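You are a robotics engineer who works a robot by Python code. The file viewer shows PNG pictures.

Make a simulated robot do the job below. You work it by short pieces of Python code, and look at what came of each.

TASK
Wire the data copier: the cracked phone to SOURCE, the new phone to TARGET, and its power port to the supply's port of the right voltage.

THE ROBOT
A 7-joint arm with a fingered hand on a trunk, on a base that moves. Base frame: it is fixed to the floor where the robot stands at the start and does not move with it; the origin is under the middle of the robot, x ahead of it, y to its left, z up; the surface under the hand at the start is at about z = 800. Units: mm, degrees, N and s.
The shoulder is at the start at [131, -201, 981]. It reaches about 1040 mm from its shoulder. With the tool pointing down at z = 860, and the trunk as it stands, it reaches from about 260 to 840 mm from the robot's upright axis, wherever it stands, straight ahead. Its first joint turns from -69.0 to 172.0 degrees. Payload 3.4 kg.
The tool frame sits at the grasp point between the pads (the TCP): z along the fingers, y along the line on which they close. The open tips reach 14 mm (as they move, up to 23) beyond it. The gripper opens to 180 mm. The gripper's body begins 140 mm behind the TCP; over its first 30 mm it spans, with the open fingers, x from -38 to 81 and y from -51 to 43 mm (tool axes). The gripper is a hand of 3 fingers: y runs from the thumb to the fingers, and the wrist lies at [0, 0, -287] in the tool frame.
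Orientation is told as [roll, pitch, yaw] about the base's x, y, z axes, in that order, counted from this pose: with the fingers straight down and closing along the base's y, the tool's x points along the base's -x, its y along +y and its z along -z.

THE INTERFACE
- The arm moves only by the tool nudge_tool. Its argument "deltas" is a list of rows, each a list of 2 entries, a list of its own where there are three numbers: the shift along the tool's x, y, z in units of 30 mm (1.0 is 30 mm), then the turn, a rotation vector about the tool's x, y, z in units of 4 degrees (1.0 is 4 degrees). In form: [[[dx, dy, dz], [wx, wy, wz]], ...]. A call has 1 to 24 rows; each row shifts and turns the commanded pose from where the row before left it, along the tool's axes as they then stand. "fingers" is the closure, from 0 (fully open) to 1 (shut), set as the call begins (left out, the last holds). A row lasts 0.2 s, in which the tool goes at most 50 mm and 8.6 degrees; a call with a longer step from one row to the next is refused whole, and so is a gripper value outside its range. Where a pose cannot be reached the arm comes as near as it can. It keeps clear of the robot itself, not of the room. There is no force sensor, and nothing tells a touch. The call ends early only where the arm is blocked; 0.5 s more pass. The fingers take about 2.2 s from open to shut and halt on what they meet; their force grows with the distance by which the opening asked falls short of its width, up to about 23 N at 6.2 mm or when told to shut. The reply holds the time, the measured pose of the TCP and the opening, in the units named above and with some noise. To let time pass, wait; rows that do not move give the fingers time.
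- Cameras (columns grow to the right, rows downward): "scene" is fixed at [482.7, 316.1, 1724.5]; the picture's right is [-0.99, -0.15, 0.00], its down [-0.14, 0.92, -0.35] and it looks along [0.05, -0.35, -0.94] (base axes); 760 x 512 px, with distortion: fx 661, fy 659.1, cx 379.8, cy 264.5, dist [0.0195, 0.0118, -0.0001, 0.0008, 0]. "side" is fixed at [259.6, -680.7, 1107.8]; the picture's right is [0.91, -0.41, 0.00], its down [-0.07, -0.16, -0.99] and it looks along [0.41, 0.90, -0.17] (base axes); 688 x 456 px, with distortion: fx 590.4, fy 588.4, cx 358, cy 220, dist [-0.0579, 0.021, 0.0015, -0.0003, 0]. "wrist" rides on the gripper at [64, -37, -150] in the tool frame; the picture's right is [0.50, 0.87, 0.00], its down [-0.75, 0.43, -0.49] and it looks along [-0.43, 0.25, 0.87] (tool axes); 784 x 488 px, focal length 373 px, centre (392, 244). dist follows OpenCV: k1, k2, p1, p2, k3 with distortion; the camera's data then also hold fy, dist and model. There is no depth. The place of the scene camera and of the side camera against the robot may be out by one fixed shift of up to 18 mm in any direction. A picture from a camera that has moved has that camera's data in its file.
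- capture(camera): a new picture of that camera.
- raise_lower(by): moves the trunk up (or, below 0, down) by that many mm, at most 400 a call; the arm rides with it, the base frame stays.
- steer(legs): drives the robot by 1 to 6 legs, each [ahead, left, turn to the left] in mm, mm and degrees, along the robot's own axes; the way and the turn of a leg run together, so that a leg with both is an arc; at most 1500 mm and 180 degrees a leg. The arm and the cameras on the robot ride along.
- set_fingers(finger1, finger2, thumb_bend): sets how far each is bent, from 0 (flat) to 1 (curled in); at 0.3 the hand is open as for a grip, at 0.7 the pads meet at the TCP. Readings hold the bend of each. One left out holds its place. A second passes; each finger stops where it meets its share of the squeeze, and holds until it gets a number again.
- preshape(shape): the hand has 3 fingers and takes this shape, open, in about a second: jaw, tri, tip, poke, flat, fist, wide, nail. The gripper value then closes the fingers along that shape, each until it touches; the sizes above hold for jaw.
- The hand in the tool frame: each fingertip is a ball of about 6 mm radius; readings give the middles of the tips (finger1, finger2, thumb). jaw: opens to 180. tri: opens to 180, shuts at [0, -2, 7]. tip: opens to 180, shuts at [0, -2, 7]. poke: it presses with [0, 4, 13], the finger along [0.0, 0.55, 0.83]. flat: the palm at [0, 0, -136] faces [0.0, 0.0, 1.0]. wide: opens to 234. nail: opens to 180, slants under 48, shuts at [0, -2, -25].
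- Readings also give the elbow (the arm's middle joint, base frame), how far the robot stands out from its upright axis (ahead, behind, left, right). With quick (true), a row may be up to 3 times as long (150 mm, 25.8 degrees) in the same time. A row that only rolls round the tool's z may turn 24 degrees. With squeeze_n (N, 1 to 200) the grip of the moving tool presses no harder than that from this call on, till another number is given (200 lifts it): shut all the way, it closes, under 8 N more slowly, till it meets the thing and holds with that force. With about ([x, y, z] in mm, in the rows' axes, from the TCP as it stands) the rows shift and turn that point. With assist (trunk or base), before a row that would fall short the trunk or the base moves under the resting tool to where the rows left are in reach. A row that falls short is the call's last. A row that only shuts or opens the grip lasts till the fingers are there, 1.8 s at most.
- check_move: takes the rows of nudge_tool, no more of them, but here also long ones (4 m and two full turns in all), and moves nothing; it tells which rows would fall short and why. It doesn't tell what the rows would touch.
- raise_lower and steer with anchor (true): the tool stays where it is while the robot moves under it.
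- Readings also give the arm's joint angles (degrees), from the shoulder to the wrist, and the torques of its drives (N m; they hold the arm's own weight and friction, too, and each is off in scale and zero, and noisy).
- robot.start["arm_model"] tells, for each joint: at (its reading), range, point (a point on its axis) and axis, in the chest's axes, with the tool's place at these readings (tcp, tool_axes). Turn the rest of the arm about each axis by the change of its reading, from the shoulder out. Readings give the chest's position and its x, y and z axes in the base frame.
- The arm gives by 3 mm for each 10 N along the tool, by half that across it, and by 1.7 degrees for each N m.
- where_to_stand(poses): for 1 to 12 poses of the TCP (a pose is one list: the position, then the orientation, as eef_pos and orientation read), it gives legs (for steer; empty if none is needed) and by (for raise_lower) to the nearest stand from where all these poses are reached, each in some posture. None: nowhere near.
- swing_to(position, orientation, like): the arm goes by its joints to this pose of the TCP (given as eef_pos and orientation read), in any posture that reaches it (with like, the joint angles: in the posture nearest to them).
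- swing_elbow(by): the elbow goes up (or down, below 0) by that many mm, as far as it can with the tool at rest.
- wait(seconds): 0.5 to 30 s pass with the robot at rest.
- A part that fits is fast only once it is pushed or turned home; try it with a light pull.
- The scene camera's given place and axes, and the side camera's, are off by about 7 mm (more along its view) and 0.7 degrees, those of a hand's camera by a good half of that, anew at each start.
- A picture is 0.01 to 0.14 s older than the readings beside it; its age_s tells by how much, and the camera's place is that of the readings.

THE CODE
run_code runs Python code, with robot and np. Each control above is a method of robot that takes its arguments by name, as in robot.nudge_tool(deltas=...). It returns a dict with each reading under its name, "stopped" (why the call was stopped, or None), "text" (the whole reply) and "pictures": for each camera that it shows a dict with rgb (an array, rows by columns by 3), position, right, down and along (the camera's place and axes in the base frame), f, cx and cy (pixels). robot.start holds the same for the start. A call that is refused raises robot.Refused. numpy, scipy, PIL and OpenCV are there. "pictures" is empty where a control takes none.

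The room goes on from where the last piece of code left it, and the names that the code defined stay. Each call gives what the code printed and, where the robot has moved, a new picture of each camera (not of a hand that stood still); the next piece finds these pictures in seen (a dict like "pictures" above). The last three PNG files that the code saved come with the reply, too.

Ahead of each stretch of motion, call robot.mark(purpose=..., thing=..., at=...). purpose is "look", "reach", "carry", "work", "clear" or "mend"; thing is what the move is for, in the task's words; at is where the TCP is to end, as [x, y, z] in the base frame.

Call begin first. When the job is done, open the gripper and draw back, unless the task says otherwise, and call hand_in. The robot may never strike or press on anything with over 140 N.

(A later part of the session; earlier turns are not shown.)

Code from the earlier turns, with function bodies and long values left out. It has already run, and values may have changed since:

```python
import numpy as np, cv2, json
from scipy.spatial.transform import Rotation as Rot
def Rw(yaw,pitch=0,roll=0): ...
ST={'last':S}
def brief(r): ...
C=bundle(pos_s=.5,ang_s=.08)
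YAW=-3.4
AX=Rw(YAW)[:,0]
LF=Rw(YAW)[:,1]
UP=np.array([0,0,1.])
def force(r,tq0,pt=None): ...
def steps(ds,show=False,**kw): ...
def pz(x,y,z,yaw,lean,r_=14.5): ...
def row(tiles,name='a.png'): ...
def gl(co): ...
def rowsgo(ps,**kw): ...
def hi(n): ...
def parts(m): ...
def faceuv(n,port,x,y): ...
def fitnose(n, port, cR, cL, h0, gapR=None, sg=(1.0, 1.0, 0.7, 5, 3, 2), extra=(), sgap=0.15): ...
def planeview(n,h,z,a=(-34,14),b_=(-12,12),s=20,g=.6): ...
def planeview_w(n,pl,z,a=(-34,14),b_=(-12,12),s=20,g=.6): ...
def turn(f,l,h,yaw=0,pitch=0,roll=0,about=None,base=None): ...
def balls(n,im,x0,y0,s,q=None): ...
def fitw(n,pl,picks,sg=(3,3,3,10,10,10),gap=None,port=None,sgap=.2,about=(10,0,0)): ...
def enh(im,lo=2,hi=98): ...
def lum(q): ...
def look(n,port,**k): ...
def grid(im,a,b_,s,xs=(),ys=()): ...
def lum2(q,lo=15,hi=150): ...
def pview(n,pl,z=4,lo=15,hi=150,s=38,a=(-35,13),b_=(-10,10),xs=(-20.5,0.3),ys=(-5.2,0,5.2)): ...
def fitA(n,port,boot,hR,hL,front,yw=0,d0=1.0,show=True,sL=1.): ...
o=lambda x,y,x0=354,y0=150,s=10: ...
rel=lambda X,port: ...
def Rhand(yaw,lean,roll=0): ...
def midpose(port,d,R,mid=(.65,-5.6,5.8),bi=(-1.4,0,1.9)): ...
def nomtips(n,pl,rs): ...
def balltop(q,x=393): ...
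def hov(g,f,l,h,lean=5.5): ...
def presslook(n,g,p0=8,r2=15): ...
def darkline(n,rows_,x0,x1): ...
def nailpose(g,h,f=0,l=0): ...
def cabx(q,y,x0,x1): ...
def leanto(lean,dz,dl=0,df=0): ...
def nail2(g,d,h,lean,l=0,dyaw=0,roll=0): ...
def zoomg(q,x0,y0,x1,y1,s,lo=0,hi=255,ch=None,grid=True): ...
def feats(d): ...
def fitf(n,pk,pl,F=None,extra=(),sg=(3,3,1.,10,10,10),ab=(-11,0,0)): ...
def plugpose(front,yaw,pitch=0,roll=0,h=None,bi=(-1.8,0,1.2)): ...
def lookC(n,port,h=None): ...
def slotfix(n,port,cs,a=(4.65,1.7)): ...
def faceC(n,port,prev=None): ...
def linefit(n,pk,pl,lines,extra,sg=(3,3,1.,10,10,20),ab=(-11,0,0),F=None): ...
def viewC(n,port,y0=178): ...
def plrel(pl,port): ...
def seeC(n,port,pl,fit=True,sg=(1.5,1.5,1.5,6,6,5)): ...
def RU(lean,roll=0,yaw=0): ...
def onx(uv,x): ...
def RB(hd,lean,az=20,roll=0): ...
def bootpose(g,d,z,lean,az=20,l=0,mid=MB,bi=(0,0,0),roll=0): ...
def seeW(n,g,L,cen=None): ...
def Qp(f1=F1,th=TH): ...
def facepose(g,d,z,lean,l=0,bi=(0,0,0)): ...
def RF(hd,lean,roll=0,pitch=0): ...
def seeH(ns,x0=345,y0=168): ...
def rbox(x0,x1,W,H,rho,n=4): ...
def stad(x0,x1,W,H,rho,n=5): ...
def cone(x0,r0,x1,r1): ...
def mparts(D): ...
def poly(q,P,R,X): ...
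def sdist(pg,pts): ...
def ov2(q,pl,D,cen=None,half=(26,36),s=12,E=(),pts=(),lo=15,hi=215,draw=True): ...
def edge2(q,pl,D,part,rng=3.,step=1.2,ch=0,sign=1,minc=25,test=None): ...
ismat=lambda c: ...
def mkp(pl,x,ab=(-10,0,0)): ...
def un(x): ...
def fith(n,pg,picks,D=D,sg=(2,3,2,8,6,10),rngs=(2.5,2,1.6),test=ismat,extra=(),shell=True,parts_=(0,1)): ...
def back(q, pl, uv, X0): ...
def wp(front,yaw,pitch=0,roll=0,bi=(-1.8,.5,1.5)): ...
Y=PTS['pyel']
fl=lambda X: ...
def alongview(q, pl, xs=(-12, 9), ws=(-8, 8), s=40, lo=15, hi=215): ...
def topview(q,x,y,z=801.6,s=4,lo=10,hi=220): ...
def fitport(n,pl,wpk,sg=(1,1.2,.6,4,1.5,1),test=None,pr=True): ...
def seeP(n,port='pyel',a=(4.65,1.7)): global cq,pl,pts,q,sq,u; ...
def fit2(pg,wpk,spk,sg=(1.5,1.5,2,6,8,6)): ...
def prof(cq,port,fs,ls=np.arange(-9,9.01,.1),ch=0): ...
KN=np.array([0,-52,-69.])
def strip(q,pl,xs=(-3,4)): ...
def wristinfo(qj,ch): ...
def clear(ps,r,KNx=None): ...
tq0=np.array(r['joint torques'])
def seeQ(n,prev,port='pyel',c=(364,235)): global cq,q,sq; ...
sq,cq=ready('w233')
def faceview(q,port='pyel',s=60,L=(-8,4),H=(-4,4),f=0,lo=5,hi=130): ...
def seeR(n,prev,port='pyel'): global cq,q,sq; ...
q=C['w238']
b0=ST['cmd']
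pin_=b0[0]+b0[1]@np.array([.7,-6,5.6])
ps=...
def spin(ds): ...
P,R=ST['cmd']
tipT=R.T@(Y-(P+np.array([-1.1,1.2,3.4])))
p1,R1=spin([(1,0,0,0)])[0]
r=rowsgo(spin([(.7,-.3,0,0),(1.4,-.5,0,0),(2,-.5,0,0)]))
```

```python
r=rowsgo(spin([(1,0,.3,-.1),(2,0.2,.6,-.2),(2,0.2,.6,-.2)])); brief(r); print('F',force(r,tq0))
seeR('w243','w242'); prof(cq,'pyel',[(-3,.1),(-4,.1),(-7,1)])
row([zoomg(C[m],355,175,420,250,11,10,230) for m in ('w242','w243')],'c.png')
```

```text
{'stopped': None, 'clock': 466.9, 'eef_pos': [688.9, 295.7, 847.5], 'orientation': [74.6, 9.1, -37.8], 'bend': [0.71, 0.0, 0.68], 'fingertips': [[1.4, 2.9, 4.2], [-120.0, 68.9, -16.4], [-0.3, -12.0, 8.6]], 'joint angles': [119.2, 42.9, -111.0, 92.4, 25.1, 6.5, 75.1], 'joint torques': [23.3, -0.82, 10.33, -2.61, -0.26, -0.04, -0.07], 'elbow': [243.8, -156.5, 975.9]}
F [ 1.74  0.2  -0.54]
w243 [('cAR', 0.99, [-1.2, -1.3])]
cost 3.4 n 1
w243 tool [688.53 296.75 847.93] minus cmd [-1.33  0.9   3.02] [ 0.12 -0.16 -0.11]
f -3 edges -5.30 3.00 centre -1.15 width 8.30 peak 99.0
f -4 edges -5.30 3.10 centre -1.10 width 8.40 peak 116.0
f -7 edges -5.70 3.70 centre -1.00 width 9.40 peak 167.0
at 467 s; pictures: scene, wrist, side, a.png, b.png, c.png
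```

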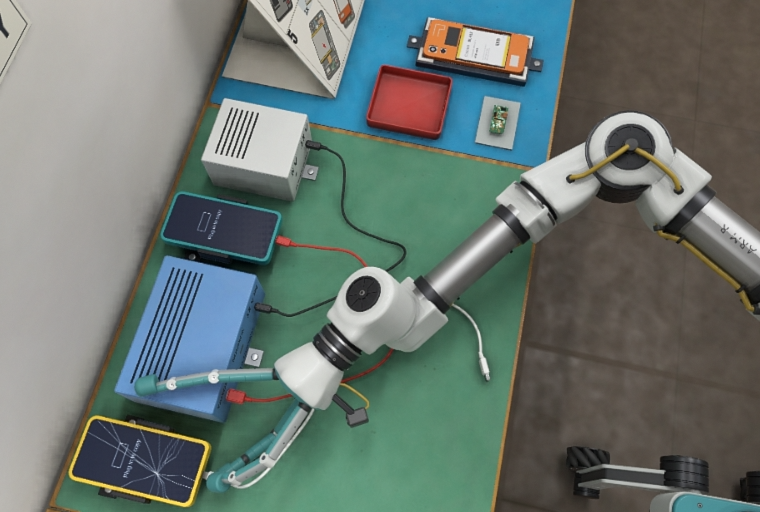

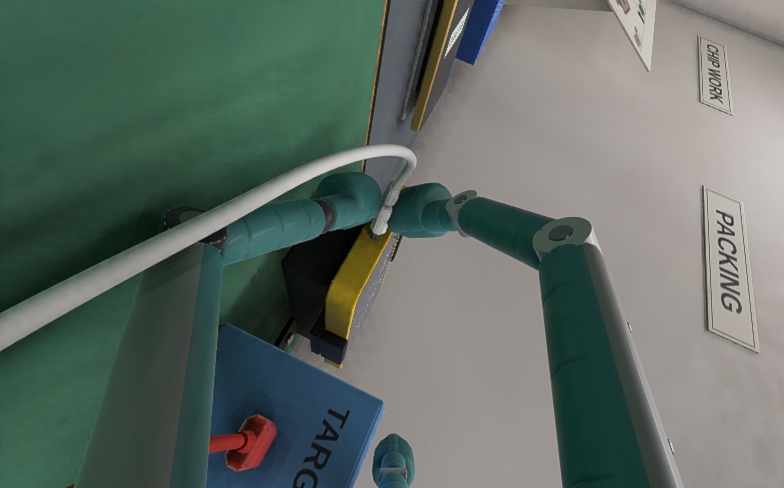

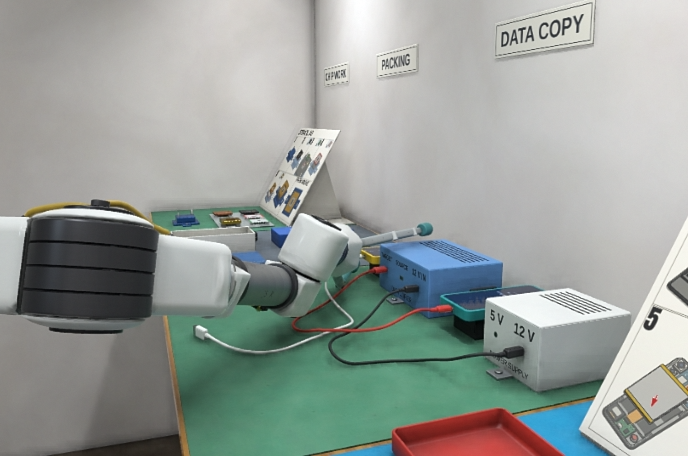

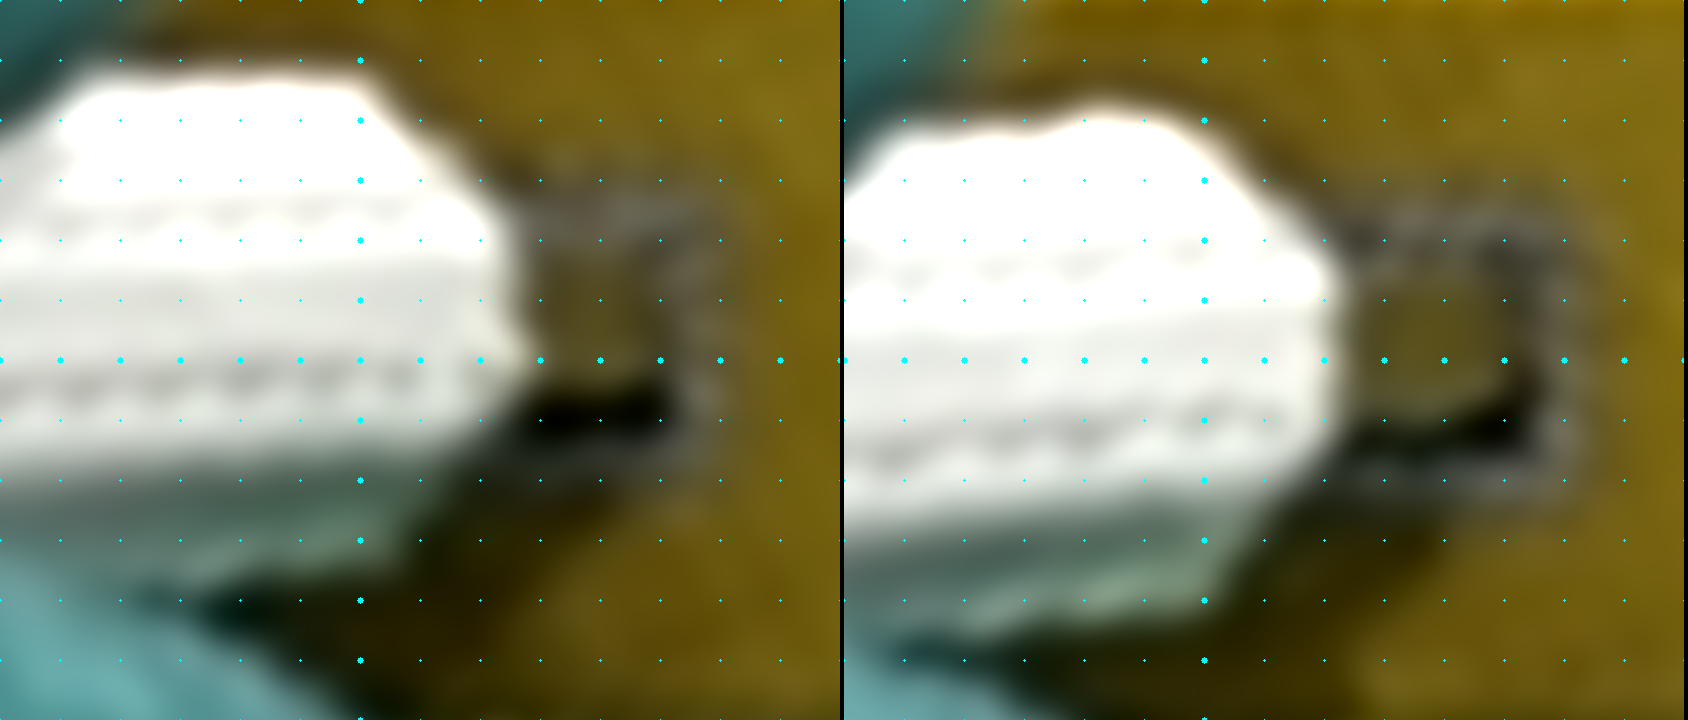

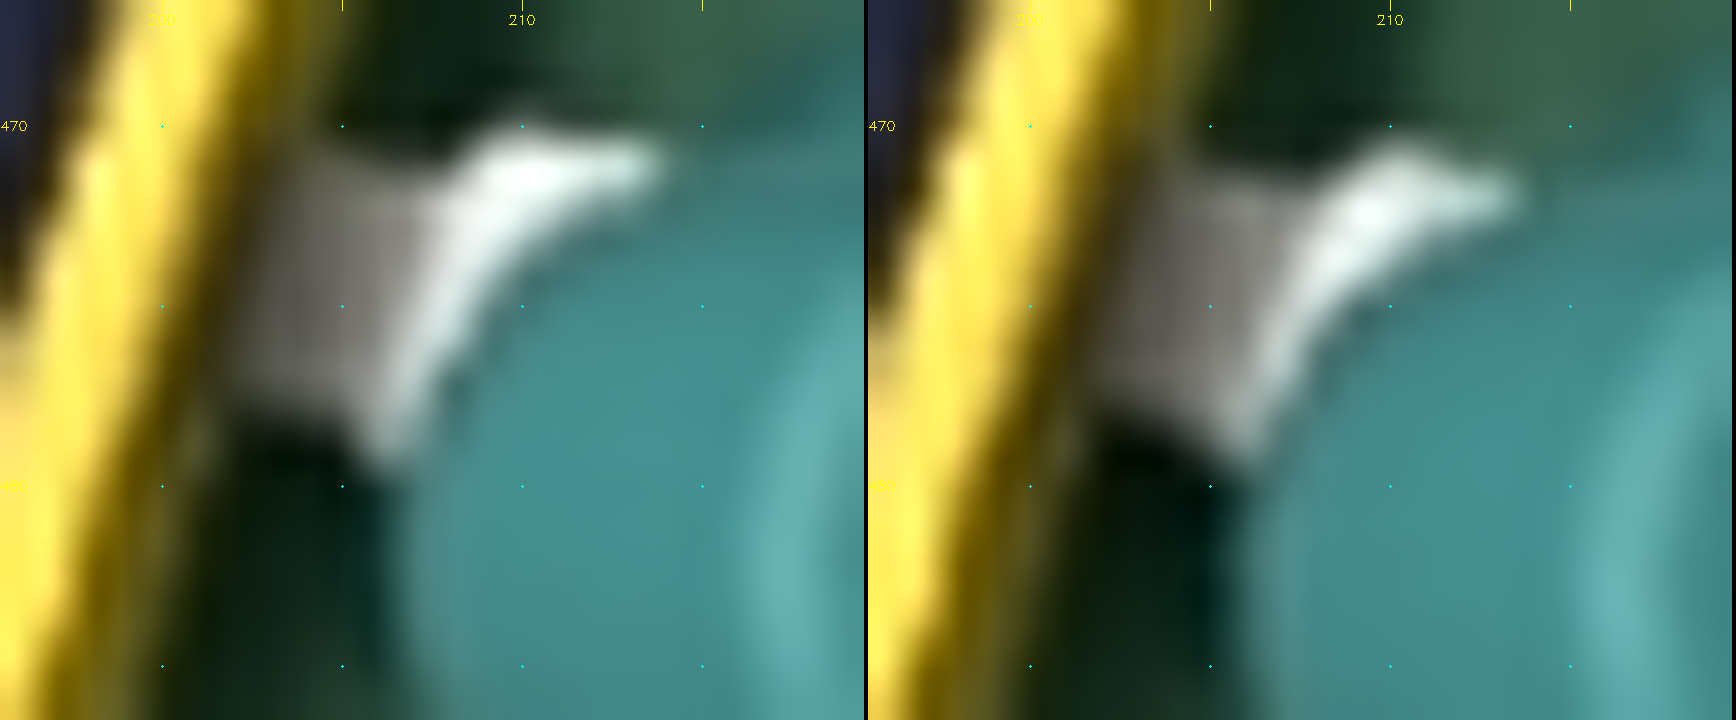

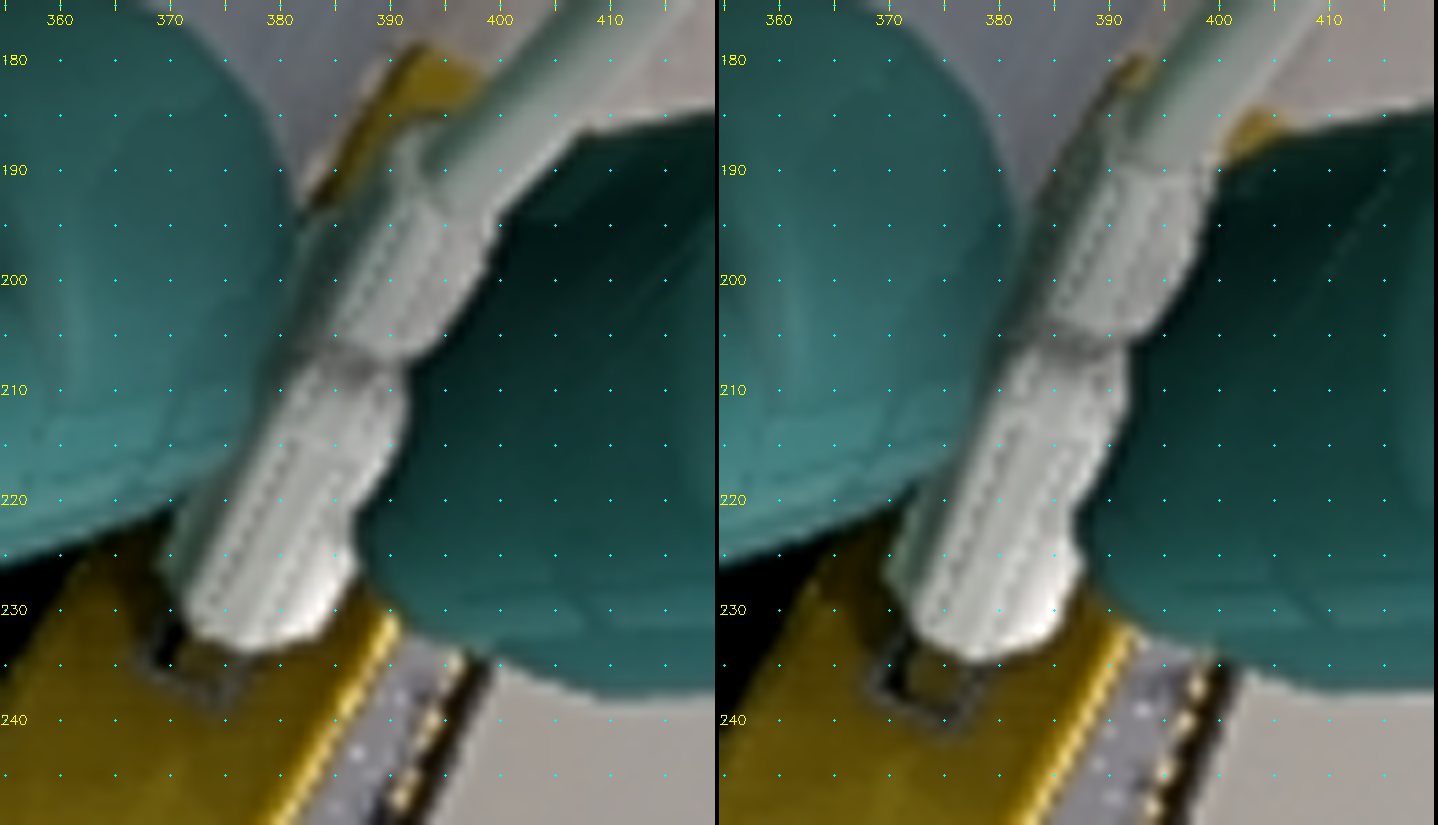

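```python
r=steps([(1.5,0,.15),(3,0,.35),(4.5,0,.5)]); brief(r); print('F',force(r,tq0))
seeR('w244','w243'); prof(cq,'pyel',[(-3,.1),(-7,1)])
row([zoomg(C[m],355,175,420,250,11,10,230) for m in ('w243','w244')],'c.png')
```

```text
{'stopped': None, 'clock': 467.7, 'eef_pos': [691.7, 296.2, 848.5], 'orientation': [74.6, 9.2, -37.6], 'bend': [0.71, 0.0, 0.68], 'fingertips': [[2.5, 3.1, 3.8], [-120.0, 68.9, -16.4], [-0.3, -12.0, 8.6]], 'joint angles': [119.5, 42.3, -111.4, 91.6, 25.4, 7.0, 75.3], 'joint torques': [25.17, 0.2, 9.99, -4.77, 0.02, -0.69, -0.03], 'elbow': [248.3, -153.6, 978.1]}
F [ 4.47 -0.93  0.08]
w244 [('cAR', 1.0, [-2.0, -0.4])]
cost 4.8 n 1
w244 tool [690.92 298.44 848.02] minus cmd [-3.44  2.85  2.6 ] [ 0.14 -0.04  0.1 ]
f -3 edges -4.80 3.70 centre -0.55 width 8.50 peak 108.0
f -7 edges -5.80 0.30 centre -2.75 width 6.10 peak 202.0
at 468 s; pictures: scene, wrist, side, a.png, b.png, c.png
```

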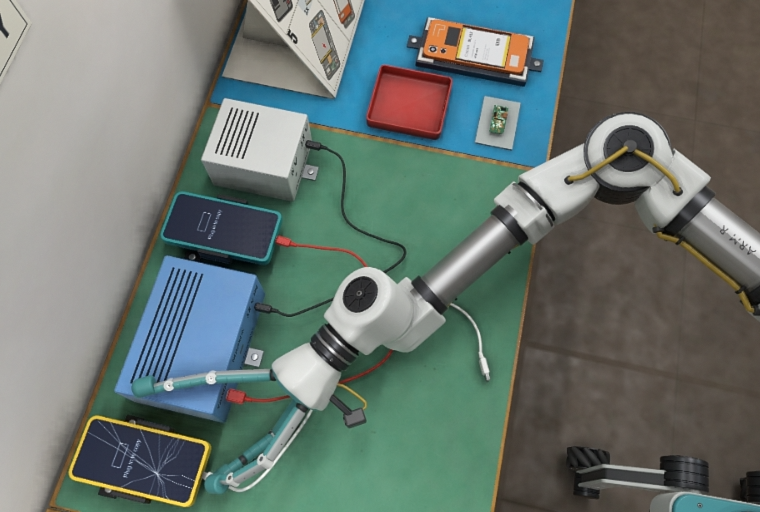

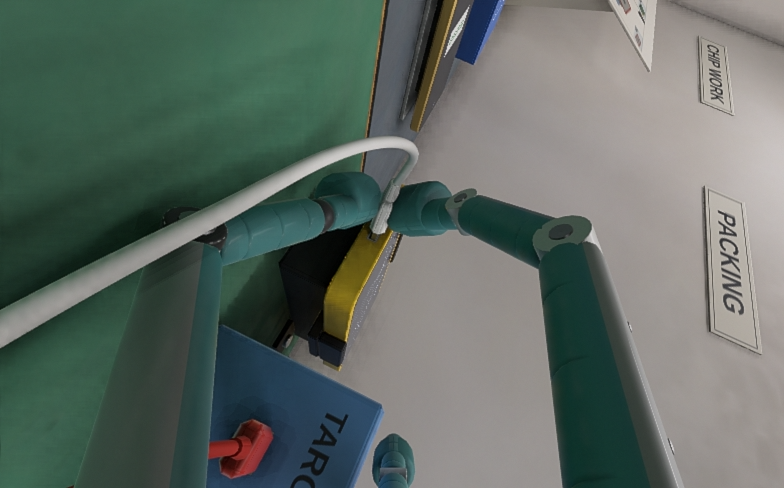

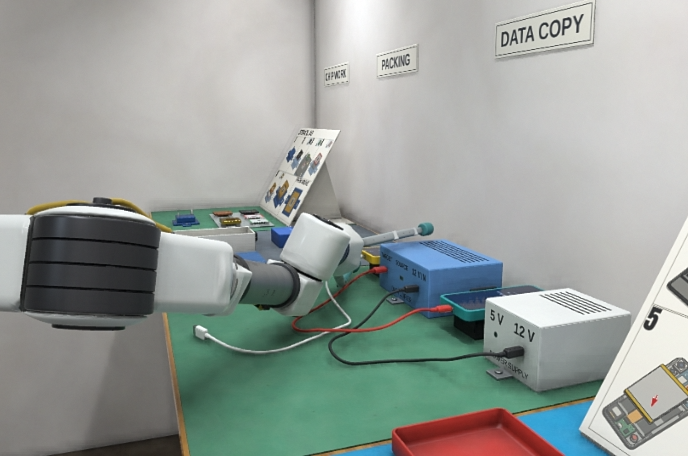

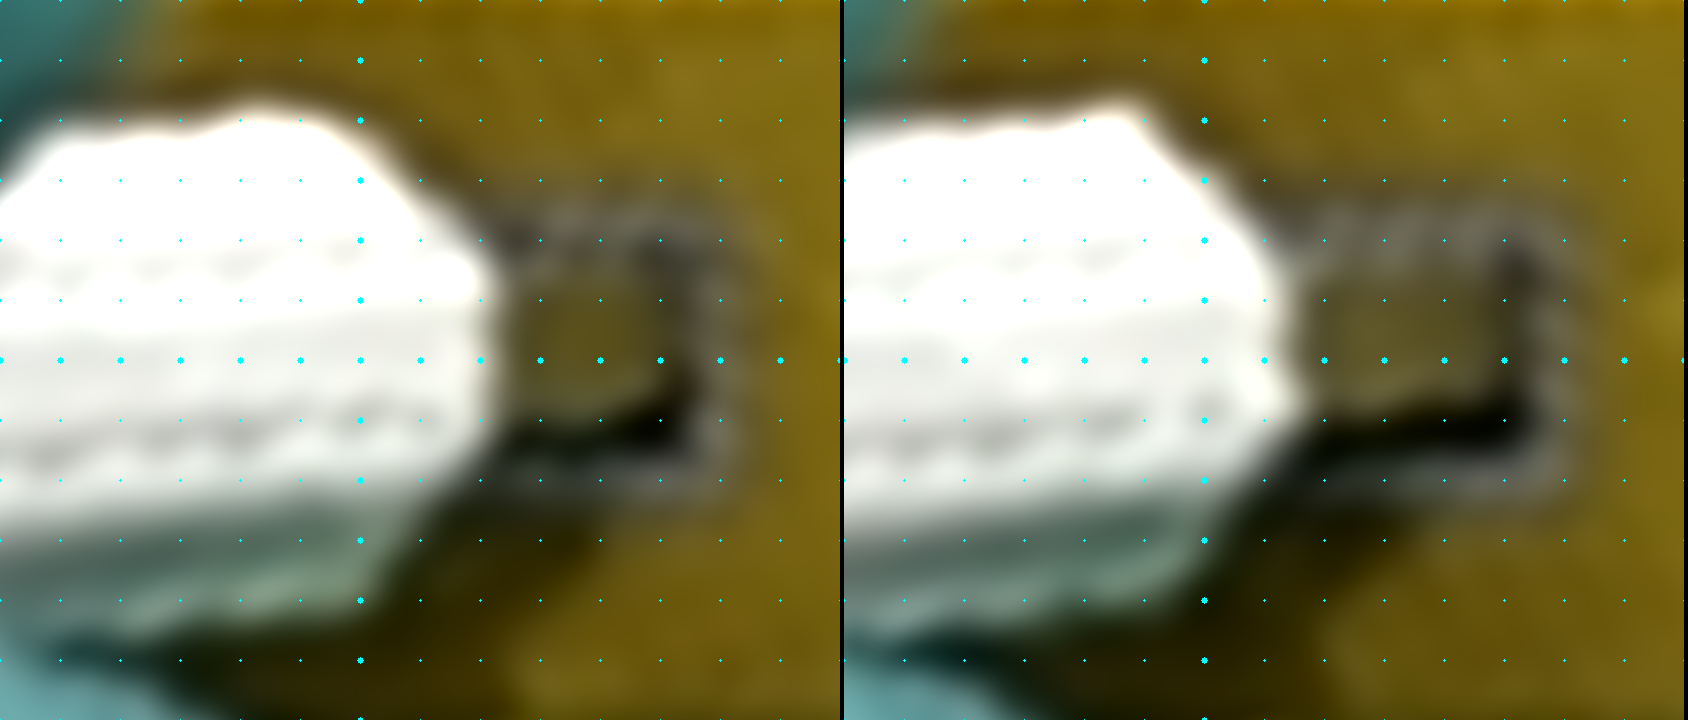

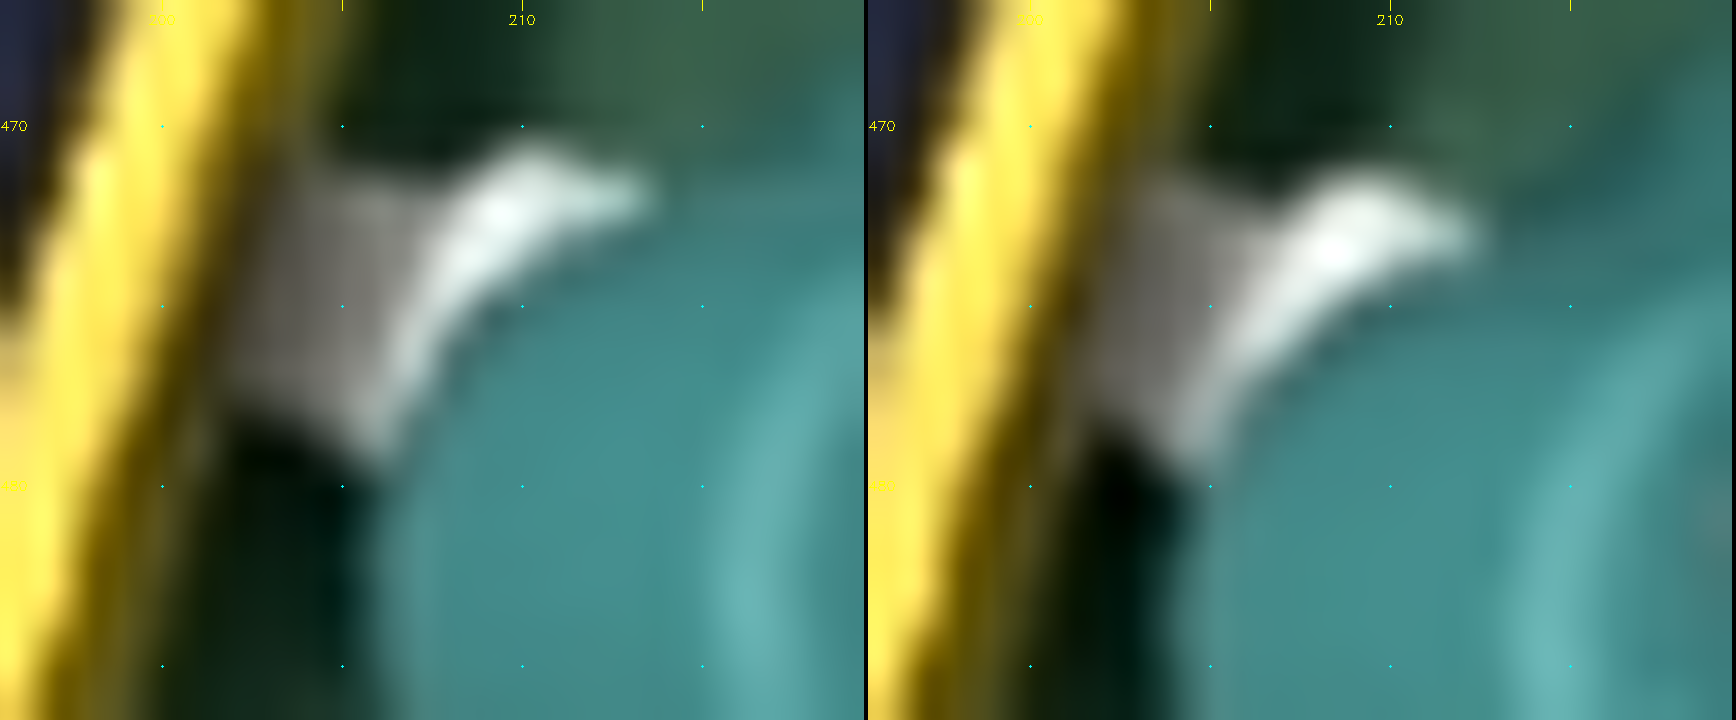

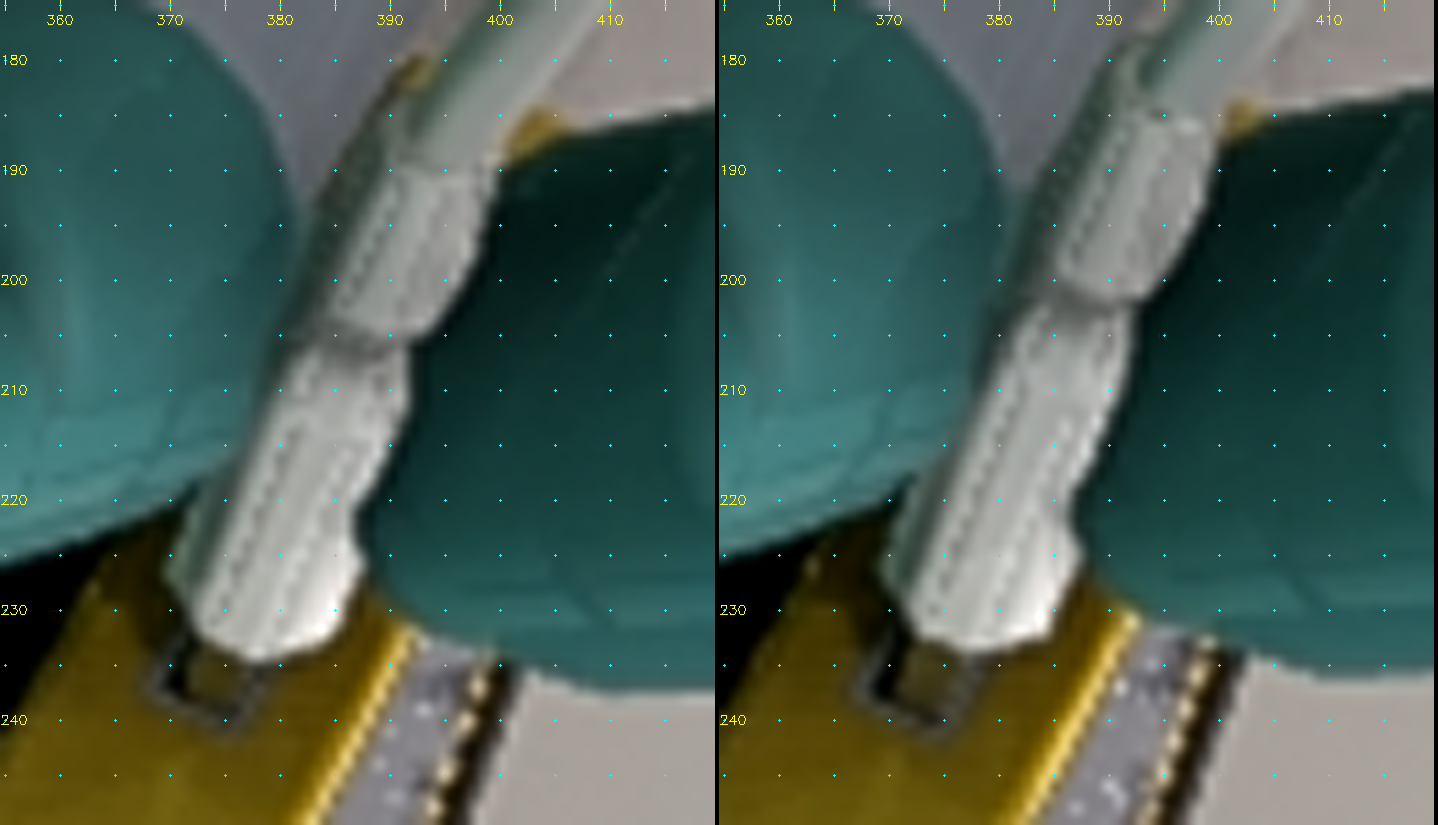

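```python
print(Rw(YAW).T@(C['w244']['position']-Y))
b0=ST['cmd']; pin_=b0[0]+b0[1]@np.array([1,-4.5,6.2])
ps=[turn(0.1*k,-1.7*k,1.0*k,pitch=-.95*k,roll=1.2*k,about=pin_,base=b0) for k in (.3,.6,.85,1)]
cl=clear(ps,ST['last']); print(cl[-1],[round((p_+R_@KN)[2]+2.6,1) for p_,R_ in ps]); assert cl[-1][1][2]>857
r=rowsgo(ps); brief(r); print('F',force(r,tq0))
seeR('w245','w244'); prof(cq,'pyel',[(-3,.1)])
row([zoomg(C[m],355,175,420,250,11,10,230) for m in ('w244','w245')],'c.png')
```

```text
[-156.65  -95.97   22.36]
([117.0, 43.0, -108.0, 92.0, 25.0, 7.0, 74.0], [495.0, 76.0, 864.0]) [np.float64(816.4), np.float64(816.1), np.float64(815.7), np.float64(815.6)]
{'stopped': None, 'clock': 469.1, 'eef_pos': [692.8, 295.5, 847.7], 'orientation': [76.1, 9.3, -37.2], 'bend': [0.71, 0.0, 0.68], 'fingertips': [[0.5, 2.9, 5.4], [-120.0, 68.9, -16.4], [-0.5, -12.9, 7.7]], 'joint angles': [116.7, 43.0, -108.4, 91.5, 25.1, 7.4, 73.7], 'joint torques': [23.76, 1.58, 10.42, -3.58, -0.14, -0.75, -0.08], 'elbow': [243.3, -154.6, 964.0]}
F [ 2.94 -2.09 -0.56]
w245 [('cAR', 1.0, [-0.6, -0.4])]
cost 0.7 n 1
w245 tool [691.17 296.7  847.99] minus cmd [-3.09  2.93  1.7 ] [0.27 0.13 0.23]
f -3 edges -5.00 3.40 centre -0.80 width 8.40 peak 110.0
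at 469 s; pictures: scene, wrist, side, a.png, b.png, c.png
```

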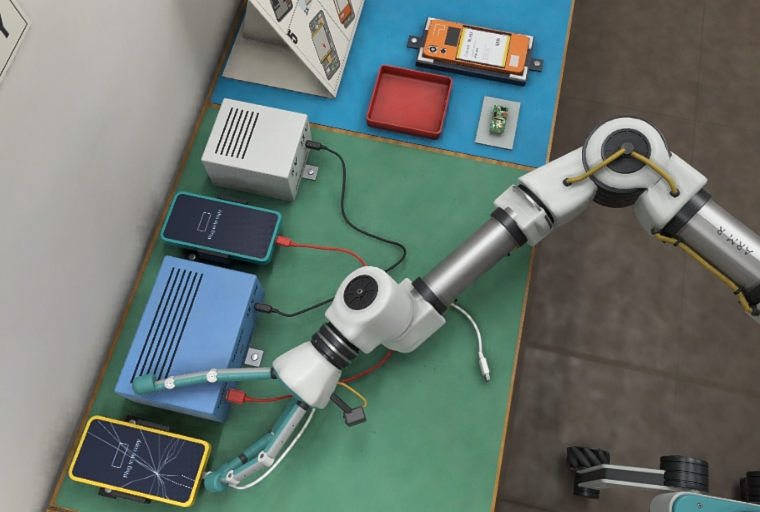

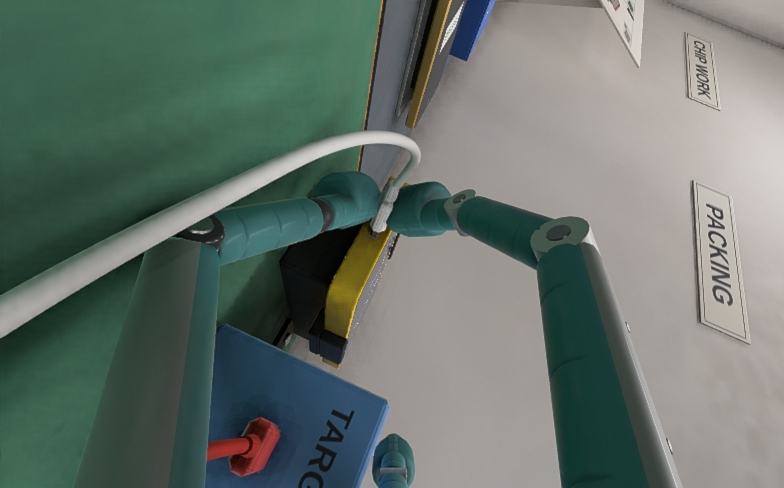

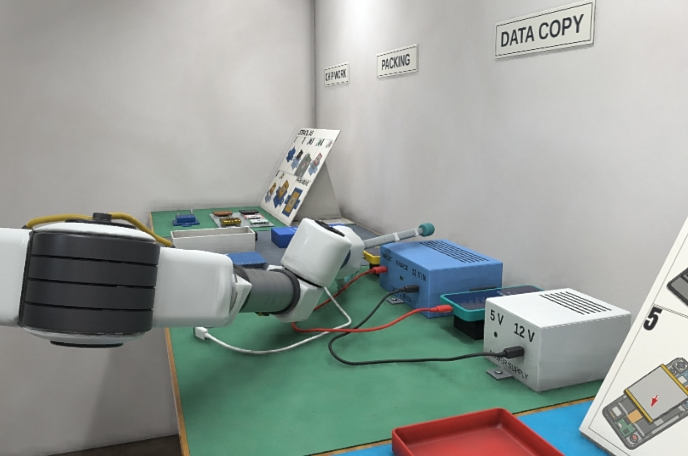

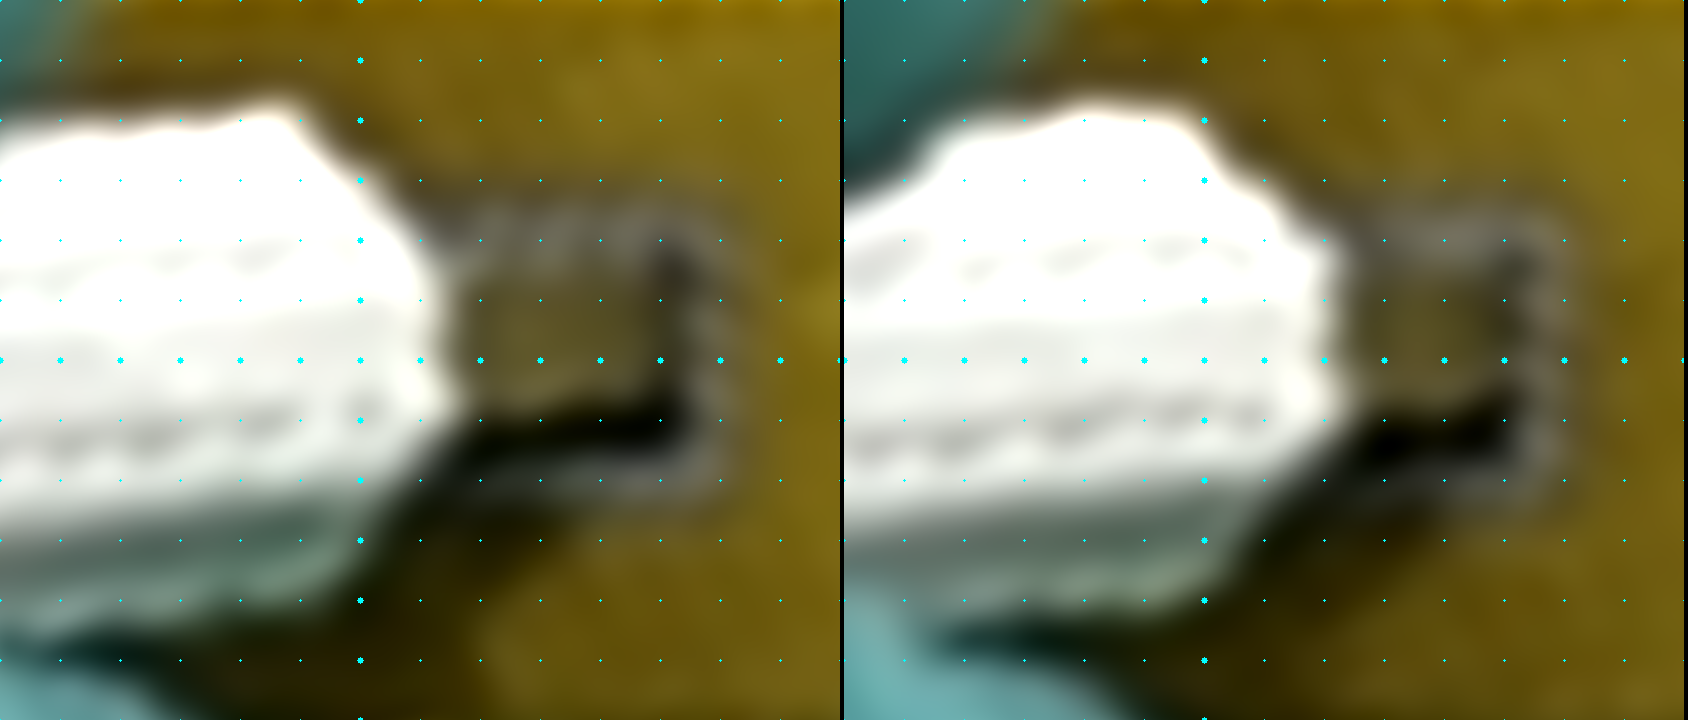

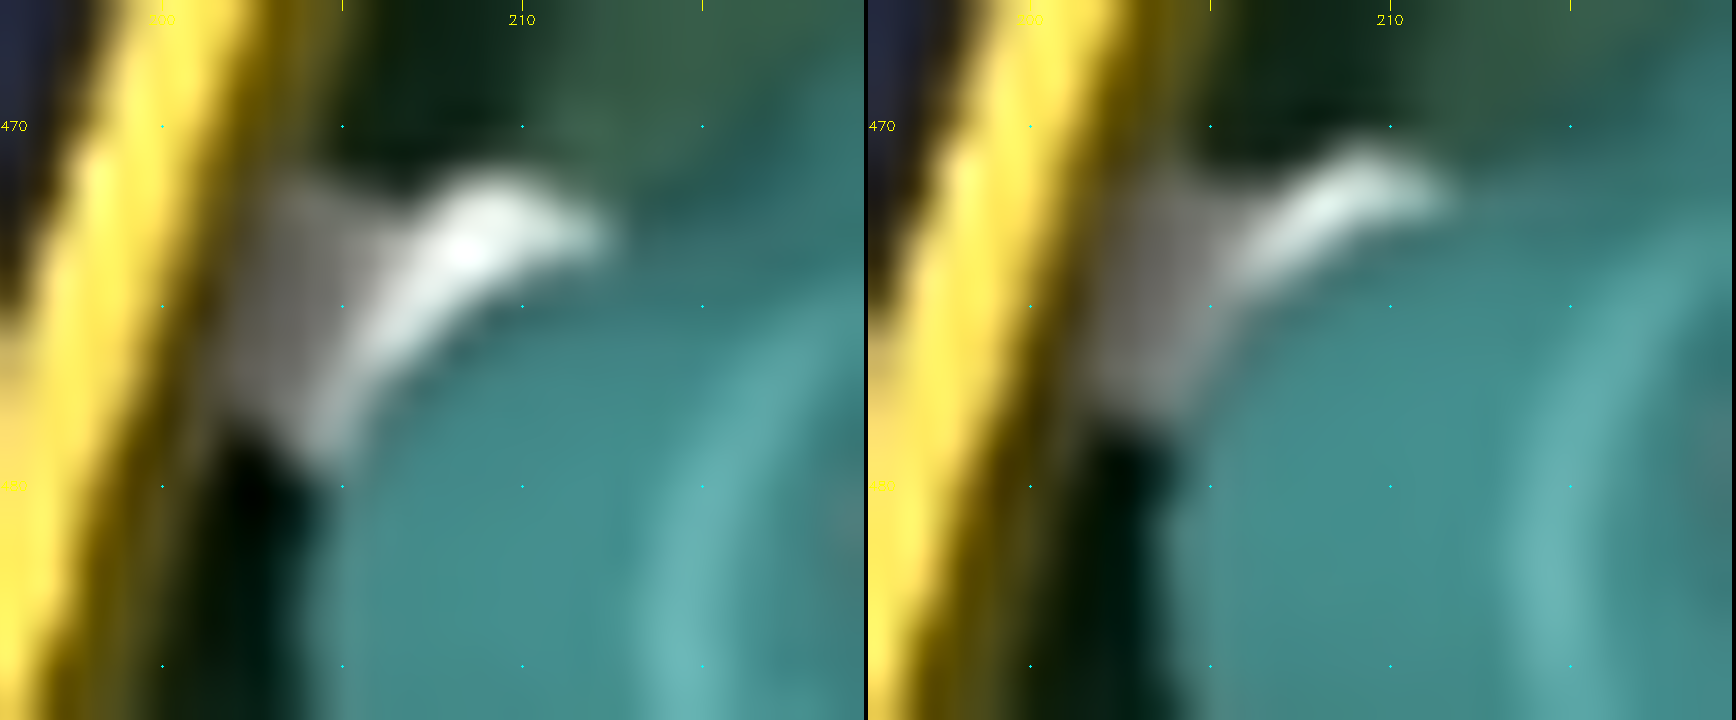

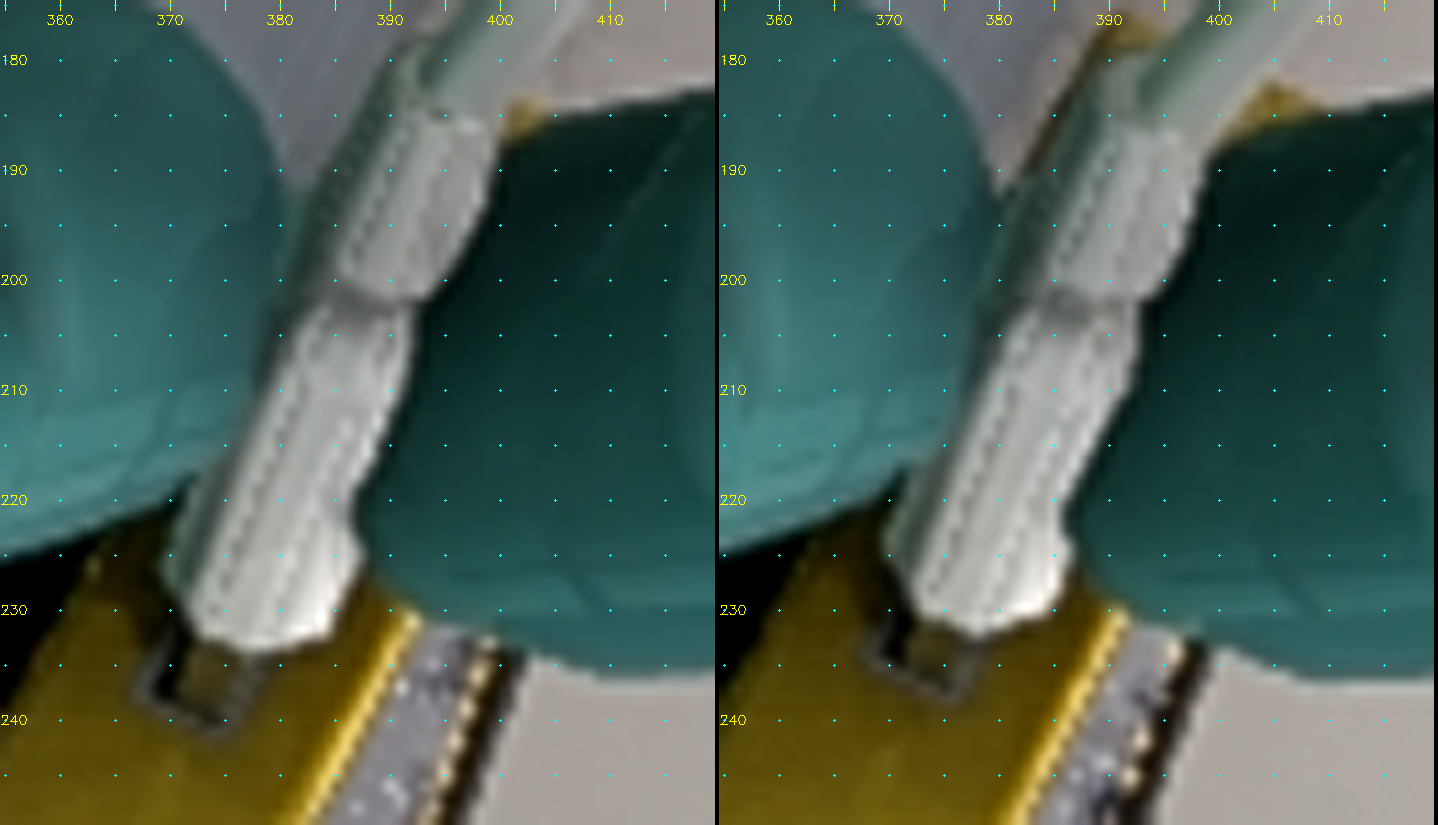

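```python
r=steps([(.1,0,.5),(.2,0,1.0),(.4,0,1.4)]); brief(r); print('F',force(r,tq0))
seeR('w246','w245'); prof(cq,'pyel',[(-3,.1)]); print(Rw(YAW).T@(q['position']-Y))
row([zoomg(C[m],355,175,420,250,11,10,230) for m in ('w245','w246')],'c.png')
```

```text
{'stopped': None, 'clock': 469.9, 'eef_pos': [690.5, 295.0, 848.3], 'orientation': [76.2, 9.4, -37.3], 'bend': [0.71, 0.0, 0.68], 'fingertips': [[0.5, 2.9, 5.4], [-120.0, 68.9, -16.4], [-0.1, -11.3, 8.3]], 'joint angles': [116.9, 43.1, -108.4, 91.6, 25.1, 7.4, 73.8], 'joint torques': [25.16, 0.58, 10.01, -3.97, -0.03, -0.54, -0.01], 'elbow': [242.8, -156.8, 965.0]}
F [ 3.11 -1.55  0.03]
w246 [('cAR', 0.99, [-1.5, -1.0])]
cost 3.7 n 1
w246 tool [690.22 296.31 849.79] minus cmd [-4.43  2.57  2.1 ] [0.4  0.16 0.18]
f -3 edges -5.30 3.10 centre -1.10 width 8.40 peak 77.0
[-157.26  -98.64   20.05]
at 470 s; pictures: scene, wrist, side, a.png, b.png, c.png
```

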